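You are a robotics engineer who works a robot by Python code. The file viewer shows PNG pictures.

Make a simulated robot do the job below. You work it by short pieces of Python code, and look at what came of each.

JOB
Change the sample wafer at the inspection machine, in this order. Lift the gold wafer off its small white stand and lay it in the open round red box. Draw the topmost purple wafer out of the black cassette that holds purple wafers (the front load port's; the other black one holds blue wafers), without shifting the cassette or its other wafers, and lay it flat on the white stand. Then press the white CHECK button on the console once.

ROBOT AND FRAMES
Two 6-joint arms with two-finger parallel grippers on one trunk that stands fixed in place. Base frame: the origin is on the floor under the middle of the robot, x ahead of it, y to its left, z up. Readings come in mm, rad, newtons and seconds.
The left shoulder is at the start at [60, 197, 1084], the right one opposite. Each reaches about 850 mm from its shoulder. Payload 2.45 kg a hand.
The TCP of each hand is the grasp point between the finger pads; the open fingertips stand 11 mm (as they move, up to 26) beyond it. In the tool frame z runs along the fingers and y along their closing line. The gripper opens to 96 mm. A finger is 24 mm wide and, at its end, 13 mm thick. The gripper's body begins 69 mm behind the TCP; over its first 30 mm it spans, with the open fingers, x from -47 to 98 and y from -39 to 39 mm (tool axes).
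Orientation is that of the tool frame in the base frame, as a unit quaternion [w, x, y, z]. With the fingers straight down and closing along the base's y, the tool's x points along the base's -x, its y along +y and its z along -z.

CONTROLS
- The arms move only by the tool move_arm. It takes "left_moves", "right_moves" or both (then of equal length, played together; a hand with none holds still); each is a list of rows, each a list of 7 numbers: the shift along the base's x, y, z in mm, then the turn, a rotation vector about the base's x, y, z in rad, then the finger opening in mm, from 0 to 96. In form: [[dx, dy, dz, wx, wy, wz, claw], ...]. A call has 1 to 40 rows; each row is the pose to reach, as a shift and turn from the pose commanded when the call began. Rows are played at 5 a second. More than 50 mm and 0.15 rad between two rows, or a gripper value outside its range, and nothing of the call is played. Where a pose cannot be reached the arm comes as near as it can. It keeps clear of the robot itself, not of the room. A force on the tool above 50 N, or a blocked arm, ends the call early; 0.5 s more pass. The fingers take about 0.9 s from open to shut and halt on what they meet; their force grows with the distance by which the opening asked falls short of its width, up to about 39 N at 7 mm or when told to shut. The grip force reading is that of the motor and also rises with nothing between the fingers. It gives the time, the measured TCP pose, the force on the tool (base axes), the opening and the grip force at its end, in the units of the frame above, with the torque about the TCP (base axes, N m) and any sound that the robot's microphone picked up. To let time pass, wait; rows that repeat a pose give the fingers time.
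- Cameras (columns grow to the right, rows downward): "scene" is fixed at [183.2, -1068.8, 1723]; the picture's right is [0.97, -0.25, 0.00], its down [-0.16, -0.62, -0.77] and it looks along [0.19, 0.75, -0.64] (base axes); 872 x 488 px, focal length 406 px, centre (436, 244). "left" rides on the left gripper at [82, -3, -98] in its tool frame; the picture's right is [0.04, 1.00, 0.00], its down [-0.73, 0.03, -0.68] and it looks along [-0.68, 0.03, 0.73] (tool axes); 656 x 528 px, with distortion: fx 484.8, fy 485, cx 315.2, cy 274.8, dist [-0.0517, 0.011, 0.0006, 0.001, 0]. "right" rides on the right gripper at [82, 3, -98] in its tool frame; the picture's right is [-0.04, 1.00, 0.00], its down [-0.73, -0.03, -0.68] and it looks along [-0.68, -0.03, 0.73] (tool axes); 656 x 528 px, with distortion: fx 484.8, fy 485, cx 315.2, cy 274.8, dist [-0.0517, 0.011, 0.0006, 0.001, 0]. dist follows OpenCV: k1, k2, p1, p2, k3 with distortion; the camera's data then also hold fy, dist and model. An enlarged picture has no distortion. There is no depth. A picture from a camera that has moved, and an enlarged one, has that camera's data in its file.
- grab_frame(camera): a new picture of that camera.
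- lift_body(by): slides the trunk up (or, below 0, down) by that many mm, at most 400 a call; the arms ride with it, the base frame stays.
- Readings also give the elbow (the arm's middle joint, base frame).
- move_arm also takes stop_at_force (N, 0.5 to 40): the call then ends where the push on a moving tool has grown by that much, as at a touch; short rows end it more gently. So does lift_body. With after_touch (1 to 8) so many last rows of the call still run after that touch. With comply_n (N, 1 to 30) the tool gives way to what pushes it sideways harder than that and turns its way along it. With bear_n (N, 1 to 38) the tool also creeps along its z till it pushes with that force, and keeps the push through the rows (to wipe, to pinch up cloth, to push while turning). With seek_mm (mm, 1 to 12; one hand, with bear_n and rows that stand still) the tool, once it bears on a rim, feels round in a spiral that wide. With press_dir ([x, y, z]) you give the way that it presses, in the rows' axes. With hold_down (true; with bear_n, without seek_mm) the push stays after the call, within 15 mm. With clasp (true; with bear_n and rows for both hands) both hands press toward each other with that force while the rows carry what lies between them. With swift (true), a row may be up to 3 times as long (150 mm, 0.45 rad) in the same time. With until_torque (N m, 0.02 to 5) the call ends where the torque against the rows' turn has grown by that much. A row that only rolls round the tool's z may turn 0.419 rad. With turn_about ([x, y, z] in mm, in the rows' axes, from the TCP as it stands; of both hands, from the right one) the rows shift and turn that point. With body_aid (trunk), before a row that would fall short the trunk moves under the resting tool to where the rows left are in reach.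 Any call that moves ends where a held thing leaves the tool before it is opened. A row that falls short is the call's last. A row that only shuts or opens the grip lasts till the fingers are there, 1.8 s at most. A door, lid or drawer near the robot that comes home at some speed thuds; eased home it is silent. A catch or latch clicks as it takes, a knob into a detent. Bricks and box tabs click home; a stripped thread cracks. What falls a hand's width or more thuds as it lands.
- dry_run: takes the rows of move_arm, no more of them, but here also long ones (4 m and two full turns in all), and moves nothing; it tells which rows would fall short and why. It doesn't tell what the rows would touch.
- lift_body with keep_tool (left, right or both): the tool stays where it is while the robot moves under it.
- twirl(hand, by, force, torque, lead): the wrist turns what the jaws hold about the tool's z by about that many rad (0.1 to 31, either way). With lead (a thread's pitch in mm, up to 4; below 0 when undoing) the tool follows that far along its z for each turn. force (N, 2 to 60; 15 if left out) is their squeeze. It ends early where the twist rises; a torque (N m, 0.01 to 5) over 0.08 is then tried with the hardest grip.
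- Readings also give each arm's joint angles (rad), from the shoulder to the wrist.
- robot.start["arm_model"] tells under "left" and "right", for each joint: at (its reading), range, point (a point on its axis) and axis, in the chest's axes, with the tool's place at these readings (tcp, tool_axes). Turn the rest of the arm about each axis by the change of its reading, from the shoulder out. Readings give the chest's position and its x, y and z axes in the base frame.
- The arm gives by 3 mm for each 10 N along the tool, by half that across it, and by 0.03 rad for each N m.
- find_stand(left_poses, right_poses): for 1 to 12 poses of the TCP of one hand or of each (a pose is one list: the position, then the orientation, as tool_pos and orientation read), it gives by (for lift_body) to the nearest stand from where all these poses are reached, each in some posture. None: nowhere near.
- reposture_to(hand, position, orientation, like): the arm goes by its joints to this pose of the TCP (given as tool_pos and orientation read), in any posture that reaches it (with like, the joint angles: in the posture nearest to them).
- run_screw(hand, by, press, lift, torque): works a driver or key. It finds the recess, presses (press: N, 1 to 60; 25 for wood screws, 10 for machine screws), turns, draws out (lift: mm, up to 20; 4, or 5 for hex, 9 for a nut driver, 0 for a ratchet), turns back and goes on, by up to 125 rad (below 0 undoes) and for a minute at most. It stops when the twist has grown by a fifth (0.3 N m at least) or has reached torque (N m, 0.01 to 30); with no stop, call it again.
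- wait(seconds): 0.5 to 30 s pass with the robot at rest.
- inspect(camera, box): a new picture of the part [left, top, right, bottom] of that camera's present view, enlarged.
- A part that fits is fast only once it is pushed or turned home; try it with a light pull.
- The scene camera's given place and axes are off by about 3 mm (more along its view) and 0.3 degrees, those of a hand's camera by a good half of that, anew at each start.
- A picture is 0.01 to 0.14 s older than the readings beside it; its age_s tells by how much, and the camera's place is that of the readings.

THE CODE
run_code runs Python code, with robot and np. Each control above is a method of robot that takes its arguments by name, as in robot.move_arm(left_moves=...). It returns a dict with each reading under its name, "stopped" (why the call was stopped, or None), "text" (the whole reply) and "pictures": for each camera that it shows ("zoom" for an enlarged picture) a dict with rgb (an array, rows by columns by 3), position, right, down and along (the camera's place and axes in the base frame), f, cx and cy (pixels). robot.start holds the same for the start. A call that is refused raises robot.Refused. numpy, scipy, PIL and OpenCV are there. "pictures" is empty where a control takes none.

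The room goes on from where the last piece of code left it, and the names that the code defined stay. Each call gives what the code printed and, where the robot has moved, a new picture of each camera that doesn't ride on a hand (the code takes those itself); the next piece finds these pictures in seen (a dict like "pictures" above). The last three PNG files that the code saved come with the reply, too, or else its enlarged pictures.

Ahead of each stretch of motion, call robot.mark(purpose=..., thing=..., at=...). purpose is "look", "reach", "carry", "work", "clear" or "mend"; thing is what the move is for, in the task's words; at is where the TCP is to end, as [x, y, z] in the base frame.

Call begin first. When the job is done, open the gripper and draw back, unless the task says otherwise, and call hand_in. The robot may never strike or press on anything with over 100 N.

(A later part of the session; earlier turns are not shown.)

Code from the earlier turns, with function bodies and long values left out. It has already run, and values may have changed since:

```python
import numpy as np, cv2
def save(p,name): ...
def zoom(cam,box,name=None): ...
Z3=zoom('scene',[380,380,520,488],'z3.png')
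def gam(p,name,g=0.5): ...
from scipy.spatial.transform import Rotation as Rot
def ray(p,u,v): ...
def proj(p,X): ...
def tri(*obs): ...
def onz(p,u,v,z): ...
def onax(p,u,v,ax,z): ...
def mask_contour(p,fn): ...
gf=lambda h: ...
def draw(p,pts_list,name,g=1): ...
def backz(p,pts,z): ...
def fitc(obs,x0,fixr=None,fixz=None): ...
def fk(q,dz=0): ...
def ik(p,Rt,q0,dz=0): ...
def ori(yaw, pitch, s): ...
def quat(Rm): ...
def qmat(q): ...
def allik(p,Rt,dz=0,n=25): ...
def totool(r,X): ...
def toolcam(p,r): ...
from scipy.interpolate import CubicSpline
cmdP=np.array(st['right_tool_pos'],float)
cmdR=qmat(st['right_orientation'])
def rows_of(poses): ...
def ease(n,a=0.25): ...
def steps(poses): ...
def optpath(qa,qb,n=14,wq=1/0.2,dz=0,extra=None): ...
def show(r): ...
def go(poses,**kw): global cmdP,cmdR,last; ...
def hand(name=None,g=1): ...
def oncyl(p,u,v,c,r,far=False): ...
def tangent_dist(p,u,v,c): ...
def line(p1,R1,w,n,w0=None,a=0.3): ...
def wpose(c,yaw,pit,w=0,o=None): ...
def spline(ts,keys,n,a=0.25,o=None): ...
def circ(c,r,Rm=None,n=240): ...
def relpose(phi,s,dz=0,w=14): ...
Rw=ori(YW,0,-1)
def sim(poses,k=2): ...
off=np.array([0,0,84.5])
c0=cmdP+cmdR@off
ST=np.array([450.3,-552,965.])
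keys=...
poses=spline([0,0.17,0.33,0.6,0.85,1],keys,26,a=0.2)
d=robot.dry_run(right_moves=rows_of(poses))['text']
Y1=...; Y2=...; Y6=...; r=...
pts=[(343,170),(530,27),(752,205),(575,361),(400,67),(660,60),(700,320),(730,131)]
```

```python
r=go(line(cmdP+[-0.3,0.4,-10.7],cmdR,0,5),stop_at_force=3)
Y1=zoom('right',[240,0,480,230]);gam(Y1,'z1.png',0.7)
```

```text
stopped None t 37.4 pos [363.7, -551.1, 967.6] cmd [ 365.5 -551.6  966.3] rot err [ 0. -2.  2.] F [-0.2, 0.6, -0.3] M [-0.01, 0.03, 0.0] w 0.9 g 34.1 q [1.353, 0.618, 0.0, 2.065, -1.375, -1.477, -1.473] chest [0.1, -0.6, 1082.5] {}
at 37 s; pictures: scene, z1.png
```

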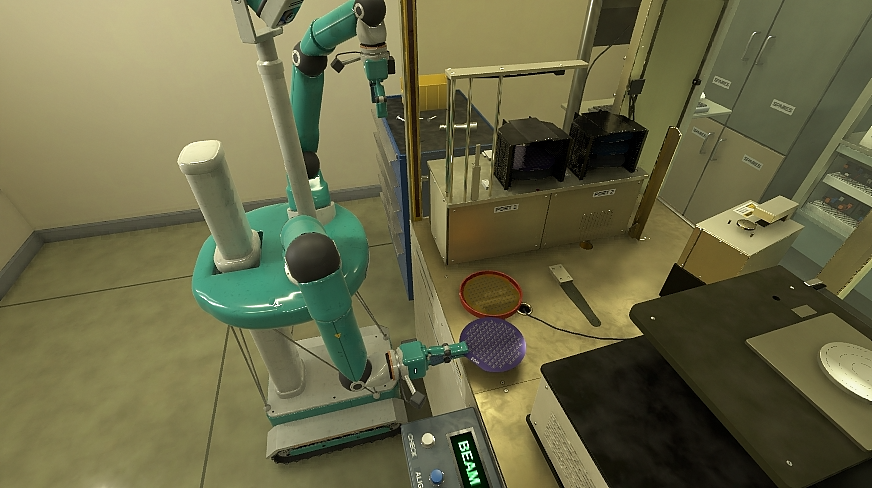

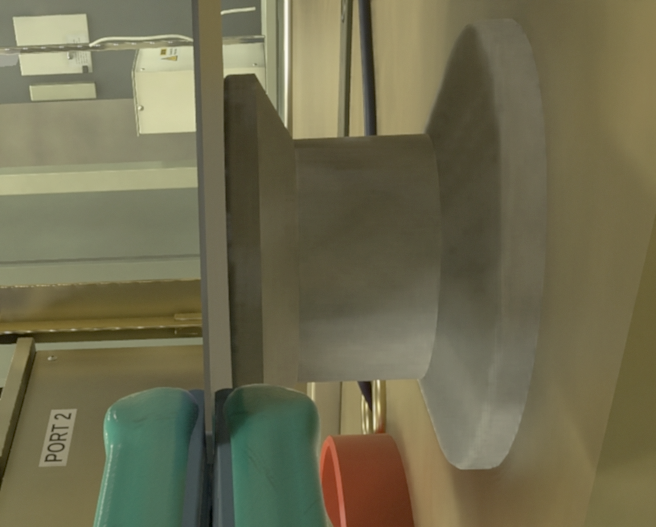

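```python
p1=cmdP+[0,0,-0.9]
r=go([(p1,cmdR,0),(p1,cmdR,18)])
robot.mark(purpose='clear',thing='topmost purple wafer',at=[330,-552,965])
r=go(line(cmdP+[-35,0,0],cmdR,18,5))
Y1=zoom('right',[240,0,480,260]);gam(Y1,'z1.png',0.7);Y2=zoom('scene',[410,310,540,390],'z2.png')
A=onax(Z3,545,124,1,-656.7);A2=onax(Z3,217,199,1,-656.7);print(A,A2)
sl=(A-A2)/np.linalg.norm(A-A2);nrm=np.array([-sl[2],0,sl[0]]);print('normal',nrm,np.degrees(np.arcsin(sl[2])))
def onpl(p,u,v,X0,n):
    o,d=ray(p,u,v);return o+d*((X0-o)@n)/(d@n)
print('ring',onpl(Z3,336,275,A+2*nrm,nrm),'blue ring',onpl(Z3,376,443,A+2*nrm,nrm))
for h in (6,9,12,15): print(h,'cap',onpl(Z3,335,265,A+h*nrm,nrm),onpl(Z3,309,265,A+h*nrm,nrm),onpl(Z3,362,265,A+h*nrm,nrm))
print('display',[onpl(Z3,u,v,A+2*nrm,nrm) for u,v in [(417,244),(540,212),(478,487),(640,487)]])
```

```text
stopped None t 38.3 pos [364.7, -550.0, 965.1] cmd [ 365.5 -551.6  965.4] rot err [ 0. -2.  2.] F [0.2, 0.0, -0.5] M [0.0, 0.01, 0.01] w 18.3 g 0.0 q [1.351, 0.62, 0.0, 2.063, -1.375, -1.475, -1.473] chest [0.1, -0.5, 1082.5] {}
stopped None t 39.8 pos [330.9, -551.7, 967.4] cmd [ 330.5 -551.6  965.4] rot err [0. 0. 0.] F [0.5, -0.1, 0.0] M [-0.03, 0.01, 0.01] w 18.3 g 0.1 q [1.443, 0.609, 0.0, 2.089, -1.457, -1.517, -1.48] chest [0.1, -0.5, 1082.5] {}
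[ 374.72 -656.7   902.89] [ 217.81 -656.7   909.73]
normal [0.04 0.   1.  ] -2.4936847360193055
ring [ 261.86 -703.46  909.81] blue ring [ 261.52 -773.85  909.82]
6 cap [ 262.08 -700.93  913.8 ] [ 251.01 -698.27  914.29] [ 273.58 -703.69  913.3 ]
9 cap [ 261.78 -702.3   916.82] [ 250.76 -699.65  917.3 ] [ 273.24 -705.05  916.32]
12 cap [ 261.49 -703.67  919.83] [ 250.51 -701.04  920.31] [ 272.91 -706.41  919.34]
15 cap [ 261.2  -705.04  922.85] [ 250.25 -702.42  923.33] [ 272.57 -707.77  922.36]
display [array([ 300.15, -698.54,  908.14]), array([ 358.32, -697.45,  905.61]), array([ 297.34, -799.59,  908.26]), array([ 361.24, -815.24,  905.48])]
at 40 s; pictures: scene, z1.png, z2.png
```

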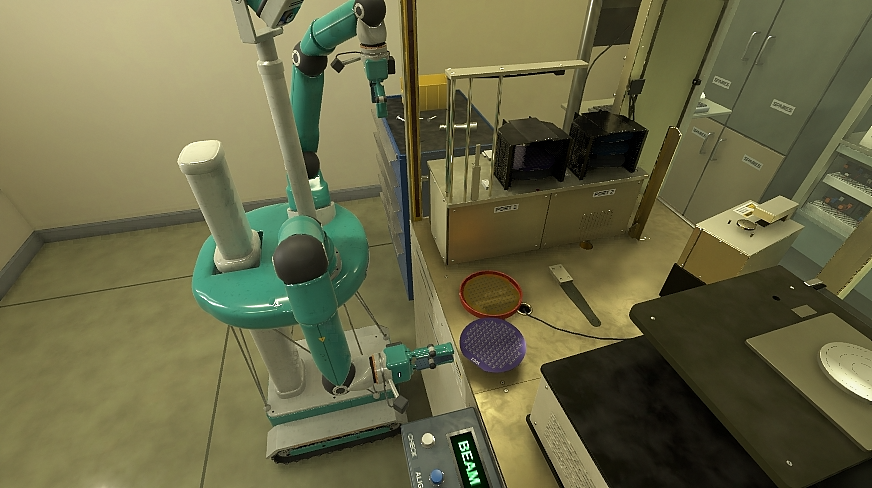

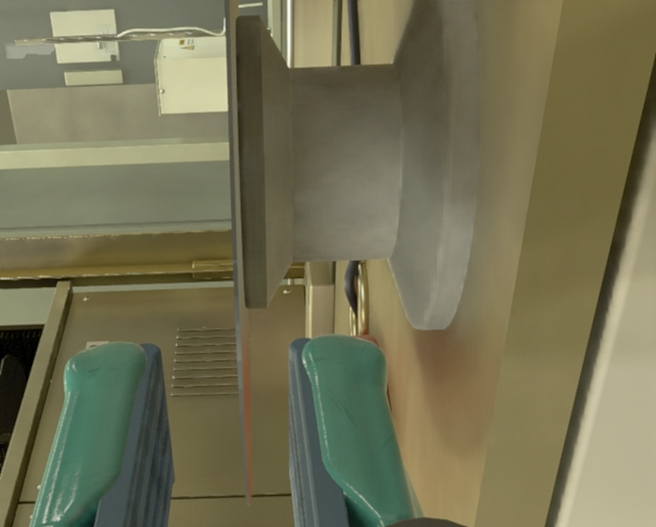

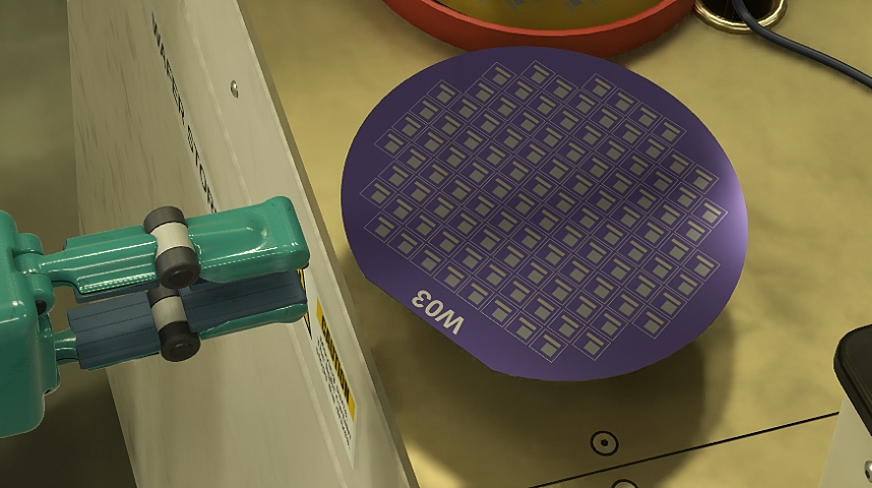

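```python
qa=ik(cmdP,cmdR,np.array(last['right_joint angles']))[0]
BT=np.array([262.,-701.5,917])
for yaw,pit in [(0,90),(-30,90),(-60,90),(-30,75),(-45,70),(-60,70)]:
    Rb=ori(yaw,pit,-1);pb=BT+[0,0,35]-24*Rb[:,2]
    for q in allik(pb,Rb,n=10): print(yaw,pit,q,np.linalg.norm(q-qa).round(2),round(Rot.from_matrix(Rb@cmdR.T).magnitude(),2))
```

```text
0 90 [ 1.14  0.5   0.    1.18 -0.16  1.14 -2.66] 3.32 1.57
-30 90 [ 1.14  0.5   0.    1.18 -0.16  1.14 -2.14] 3.17 1.64
-30 75 [ 1.22  0.35  0.    1.49  0.08  0.78 -2.35] 2.97 1.4
-45 70 [ 1.21  0.29  0.    1.64  0.06  0.57 -2.09] 2.72 1.42
-60 70 [ 1.16  0.28  0.    1.67 -0.16  0.53 -1.61] 2.5 1.56
at 40 s; pictures: none, as the robot has not moved
```

```python
Rb=ori(-45,90,-1);pb=BT+[0,0,35]-24*Rb[:,2]
qb,e=ik(pb,Rb,[1.14,0.5,0,1.18,-0.16,1.14,-1.9])
M=optpath(qa,qb,n=10,extra=lambda P,Rm,pts:[max(0,(P+24*Rm[:,2])[0]-352)/5,max(0,965-P[2])/5])
for q in M:
    P,Rm,pts=fk(q);print(q,P.round(),Rm[:,2],'cam',(P+Rm@[82,3,-98]).round(),'el',pts[3].round())
cs=CubicSpline(np.linspace(0,1,len(M)),M)
poses=[(*fk(cs(t))[:2],18 if t<0.15 else 0) for t in ease(19,0.2)]
poses[-1]=(pb,Rb,0)
d=robot.dry_run(right_moves=rows_of(poses))['text'];print(steps(poses),d)
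```

```text
[ 1.44  0.62  0.    2.08 -1.45 -1.51 -1.48] [ 331. -552.  965.] [ 1. -0. -0.] cam [ 232. -634.  962.] el [  89. -492. 1246.]
[ 1.42  0.49  0.    2.15 -1.33 -1.3  -1.46] [ 329. -573.  965.] [ 0.97 -0.13 -0.18] cam [ 222. -641.  981.] el [  88. -469. 1281.]
[ 1.37  0.38  0.    2.19 -1.19 -1.06 -1.44] [ 329. -594.  965.] [ 0.9  -0.26 -0.34] cam [ 219. -648. 1000.] el [  92. -445. 1311.]
[ 1.29  0.29  0.    2.2  -1.04 -0.81 -1.44] [ 327. -613.  965.] [ 0.79 -0.37 -0.49] cam [ 218. -653. 1019.] el [  96. -422. 1332.]
[ 1.21  0.24  0.    2.17 -0.89 -0.53 -1.47] [ 323. -630.  965.] [ 0.66 -0.44 -0.61] cam [ 219. -659. 1035.] el [ 100. -405. 1346.]
[ 1.13  0.21  0.    2.09 -0.73 -0.25 -1.52] [ 316. -646.  965.] [ 0.5  -0.48 -0.72] cam [ 222. -667. 1048.] el [ 104. -397. 1352.]
[ 1.08  0.22  0.    1.97 -0.58  0.04 -1.58] [ 308. -660.  965.] [ 0.35 -0.46 -0.82] cam [ 224. -679. 1059.] el [ 111. -397. 1351.]
[ 1.06  0.26  0.    1.81 -0.44  0.32 -1.67] [ 299. -672.  966.] [ 0.22 -0.39 -0.89] cam [ 224. -696. 1067.] el [ 119. -404. 1344.]
[ 1.07  0.32  0.    1.62 -0.33  0.6  -1.75] [ 288. -683.  969.] [ 0.12 -0.28 -0.95] cam [ 221. -716. 1073.] el [ 127. -417. 1330.]
[ 1.09  0.4   0.    1.41 -0.23  0.88 -1.82] [ 275. -693.  972.] [ 0.04 -0.14 -0.99] cam [ 213. -737. 1075.] el [ 135. -435. 1311.]
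[ 1.14  0.5   0.    1.18 -0.16  1.14 -1.88] [ 262. -702.  976.] [-0.  0. -1.] cam [ 202. -757. 1074.] el [ 141. -456. 1284.]
(np.float64(13.29990424730433), 0.14187950142458464) every row is in reach
at 40 s; pictures: scene
```

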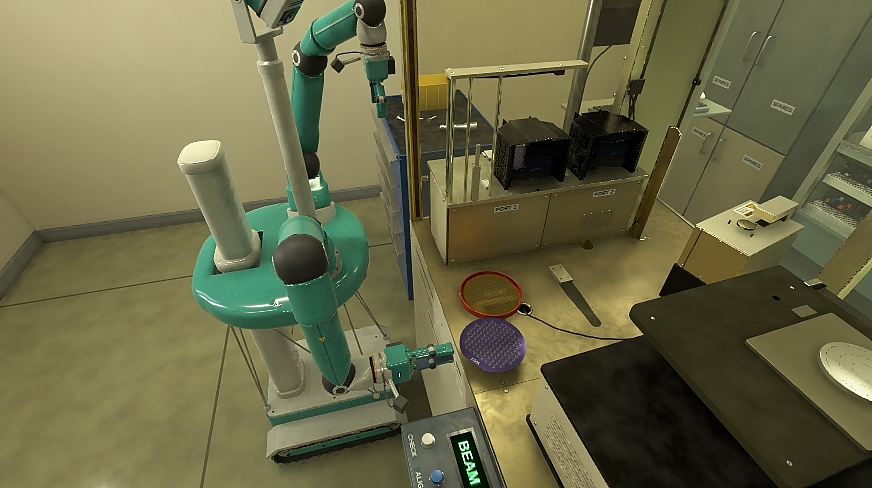

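```python
robot.mark(purpose='reach',thing='white CHECK button',at=[float(x) for x in pb.round()])
r=go(poses);r11=r
H11=hand('h.png');Y3=zoom('scene',[370,380,530,488],'z3.png')
```

```text
stopped None t 43.8 pos [260.2, -701.1, 977.7] cmd [ 262.  -701.5  976. ] rot err [-7.4 -3.1 -1.4] F [0.6, 0.3, -0.4] M [-0.03, -0.01, 0.01] w 0.0 g 31.0 q [1.138, 0.489, 0.0, 1.199, -0.159, 1.133, -1.88] chest [0.2, -0.4, 1082.5] {}
at 44 s; pictures: scene, h.png, z3.png
```

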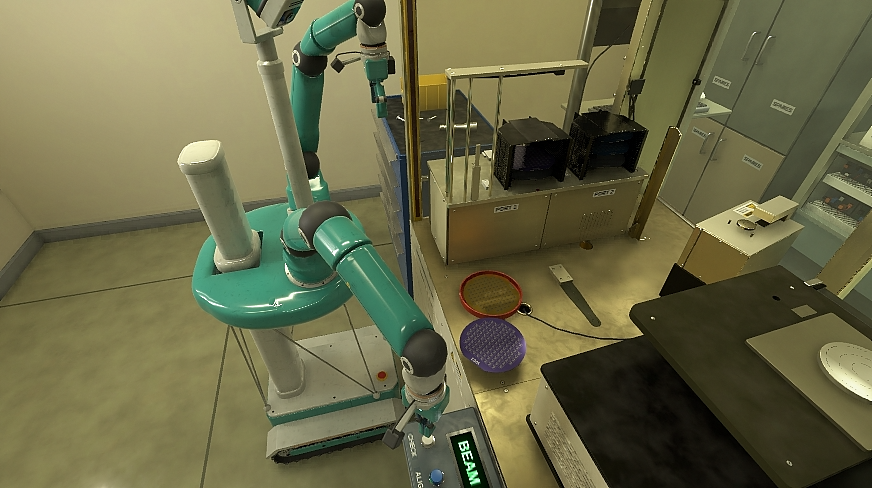

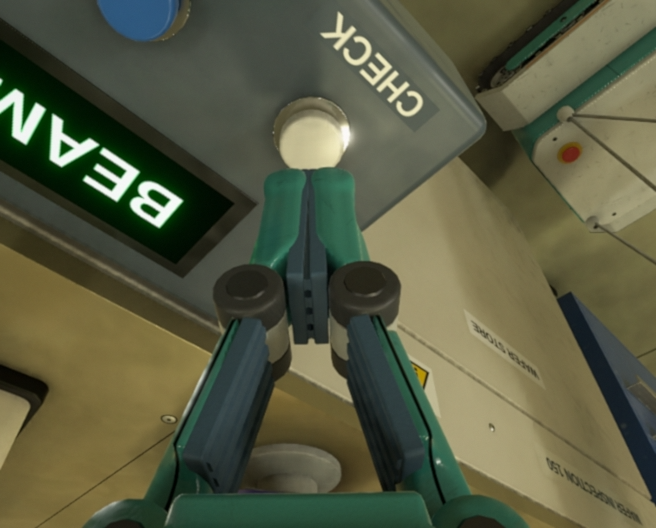

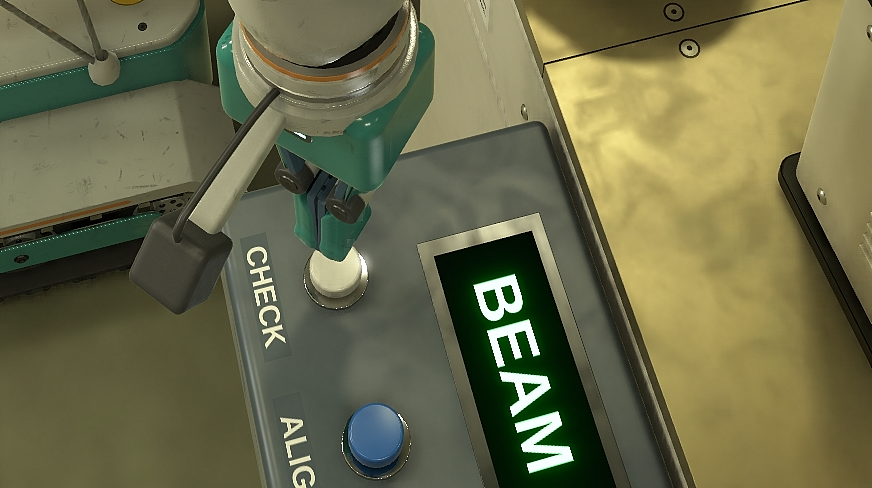

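```python
print('cap',tri((Z3,335,265),(H11,311,144)),'ring',tri((Z3,336,276),(H11,311,133)),'display corner',tri((Z3,417,244),(H11,257,204)))
```

```text
cap (array([ 261.7, -703.3,  920.6]), [0.7, 0.7]) ring (array([ 262.1, -703.2,  910.6]), [1.1, 1.1]) display corner (array([ 300.1, -698.5,  910.8]), [1.2, 1.2])
at 44 s; pictures: none, as the robot has not moved
```

```python
robot.mark(purpose='work',thing='white CHECK button',at=[262,-703,940])
r=go(line([262.3,-703,949],cmdR,0,4))
poses=[(cmdP+[0,0,-1.5*k],cmdR,0) for k in range(1,11)]+[(cmdP+[0,0,z],cmdR,0) for z in (0,15,27)]
r=go(poses,stop_at_force=9,after_touch=3)
H12=hand('h.png');Y3=zoom('scene',[370,380,530,488],'z3.png')
```

```text
stopped None t 45.0 pos [262.0, -702.2, 948.5] cmd [ 262.3 -703.   949. ] rot err [-6.3 -0.4  0.5] F [0.7, -0.2, -0.4] M [-0.03, -0.02, -0.01] w 0.0 g 30.9 q [1.145, 0.529, 0.0, 1.222, -0.162, 1.068, -1.876] chest [0.2, -0.5, 1082.5] {}
stopped None t 49.1 pos [262.9, -702.2, 977.0] cmd [ 262.3 -703.   976. ] rot err [-6.3 -0.4  0.5] F [-1.2, -0.6, -0.4] M [0.02, 0.01, 0.0] w 0.0 g 31.5 q [1.134, 0.496, 0.0, 1.187, -0.161, 1.138, -1.878] chest [0.1, -0.5, 1082.5] {'heard': 'click'}
at 49 s; pictures: scene, h.png, z3.png
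```

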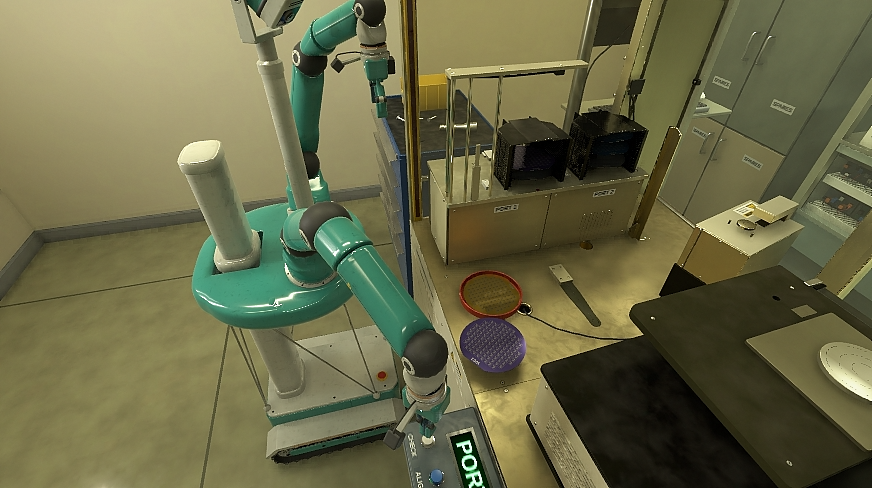

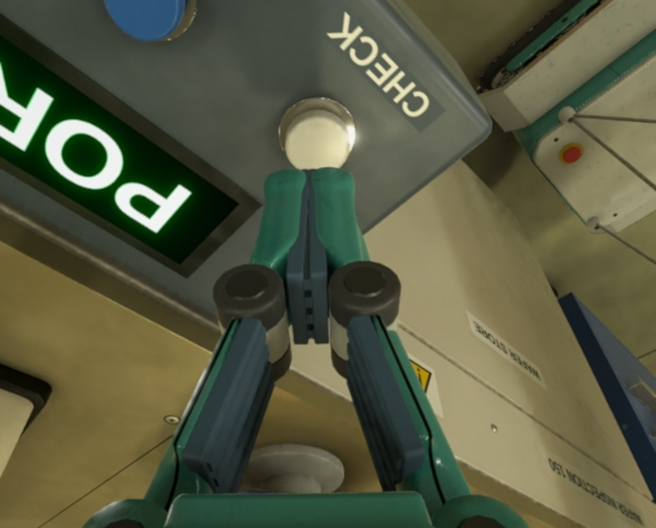

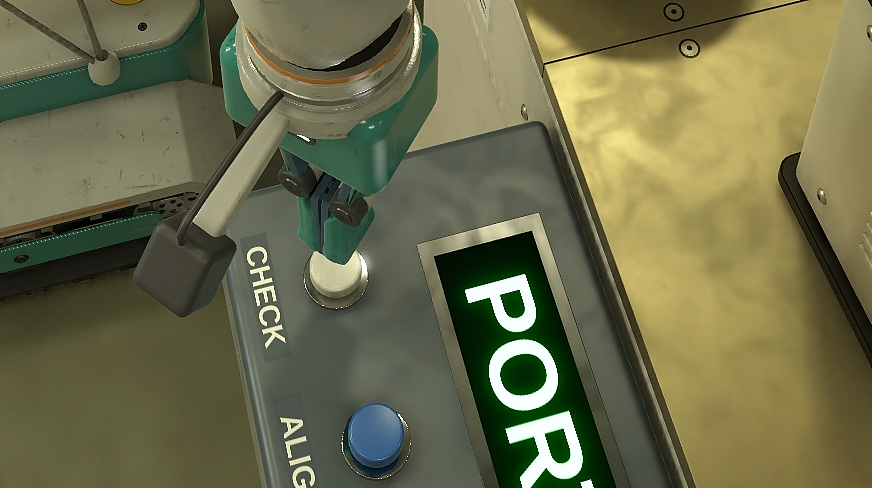

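```python
print(r['text'][-400:])
robot.mark(purpose='clear',thing='white CHECK button',at=[235,-690,1050])
r=go(line([235,-690,1050],cmdR,96,6,w0=20))
H=hand('h.png');Y2=zoom('scene',[430,255,590,385],'z2.png');Y6=zoom('scene',[480,110,590,200]);gam(Y6,'z3.png',0.55)
```

```text
ment: [0.02, 0.01, 0.0]
right_width: 0.0
right_grip_force: 31.5
right_joint angles: [1.134, 0.496, 0.0, 1.187, -0.161, 1.138, -1.878]
right_elbow: [138.9, -456.9, 1288.7]
right joints allow a turn about the tool's z of: [4.887, -1.047]
trunk travel left (down, up): [-559.0, 31.0]
chest position: [0.1, -0.5, 1082.5]
chest axes: [[1.0, 0.0, -0.0003], [0.0, 1.0, 0.0], [0.0003, 0.0, 1.0]]
heard: click
stopped None t 50.7 pos [234.1, -689.8, 1050.4] cmd [ 235. -690. 1050.] rot err [1.1 2.6 2.3] F [0.5, 1.0, -0.8] M [0.0, -0.01, 0.0] w 96.0 g 0.1 q [1.157, 0.356, 0.0, 1.183, -0.147, 1.285, -1.927] chest [0.1, -0.6, 1082.5] {}
at 51 s; pictures: scene, h.png, z2.png, z3.png
```

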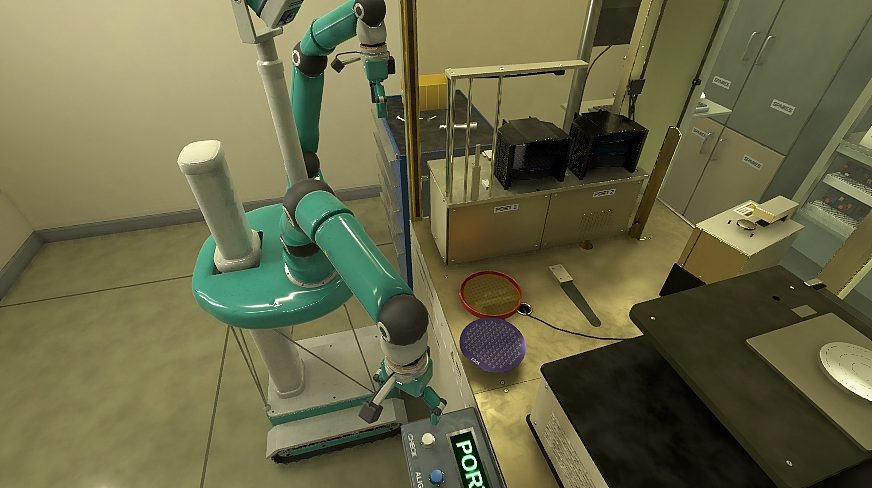

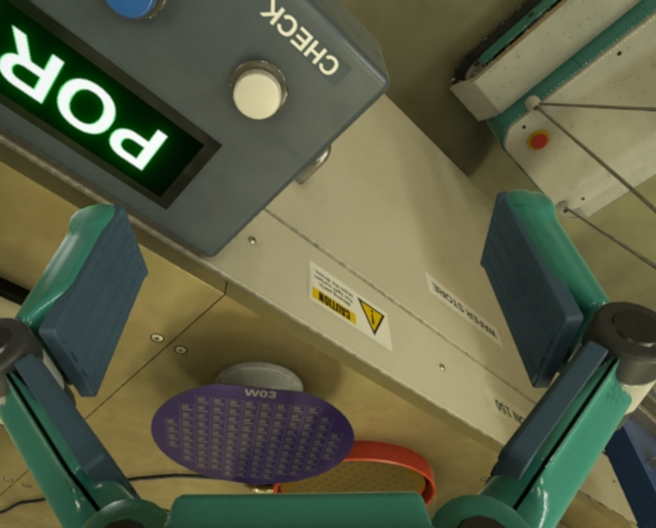

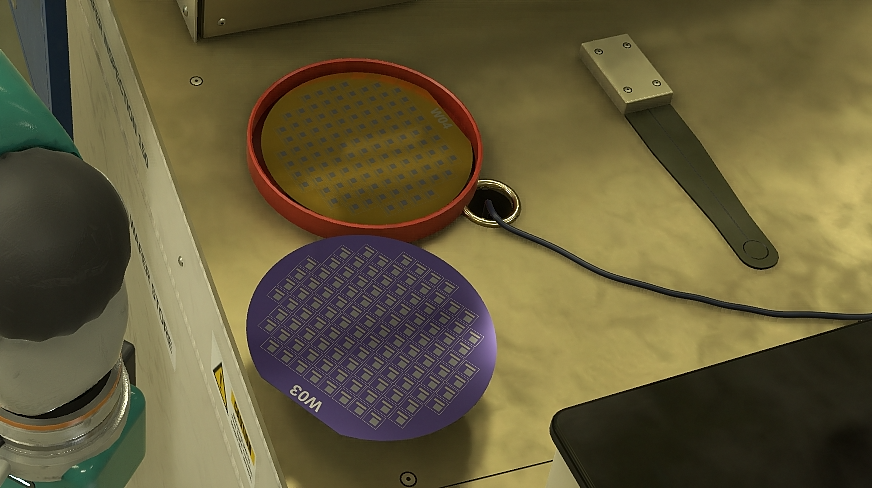

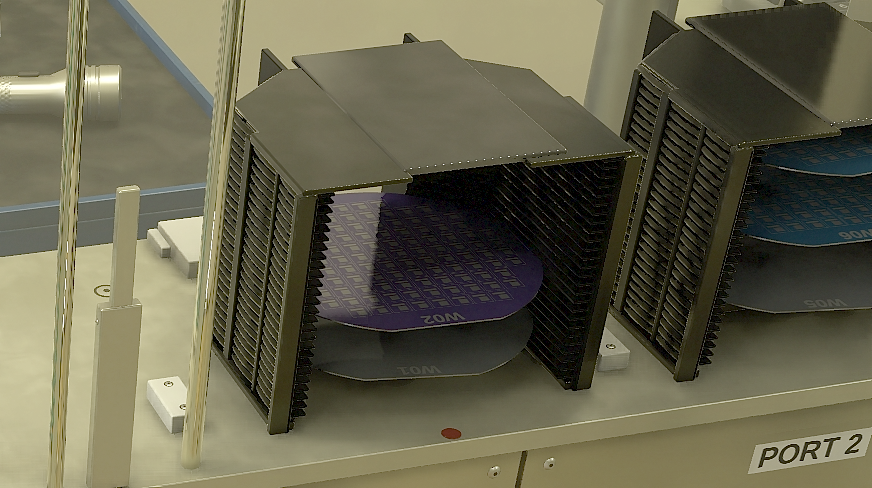

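Request:
hand_in()

```text
Handed in.
```

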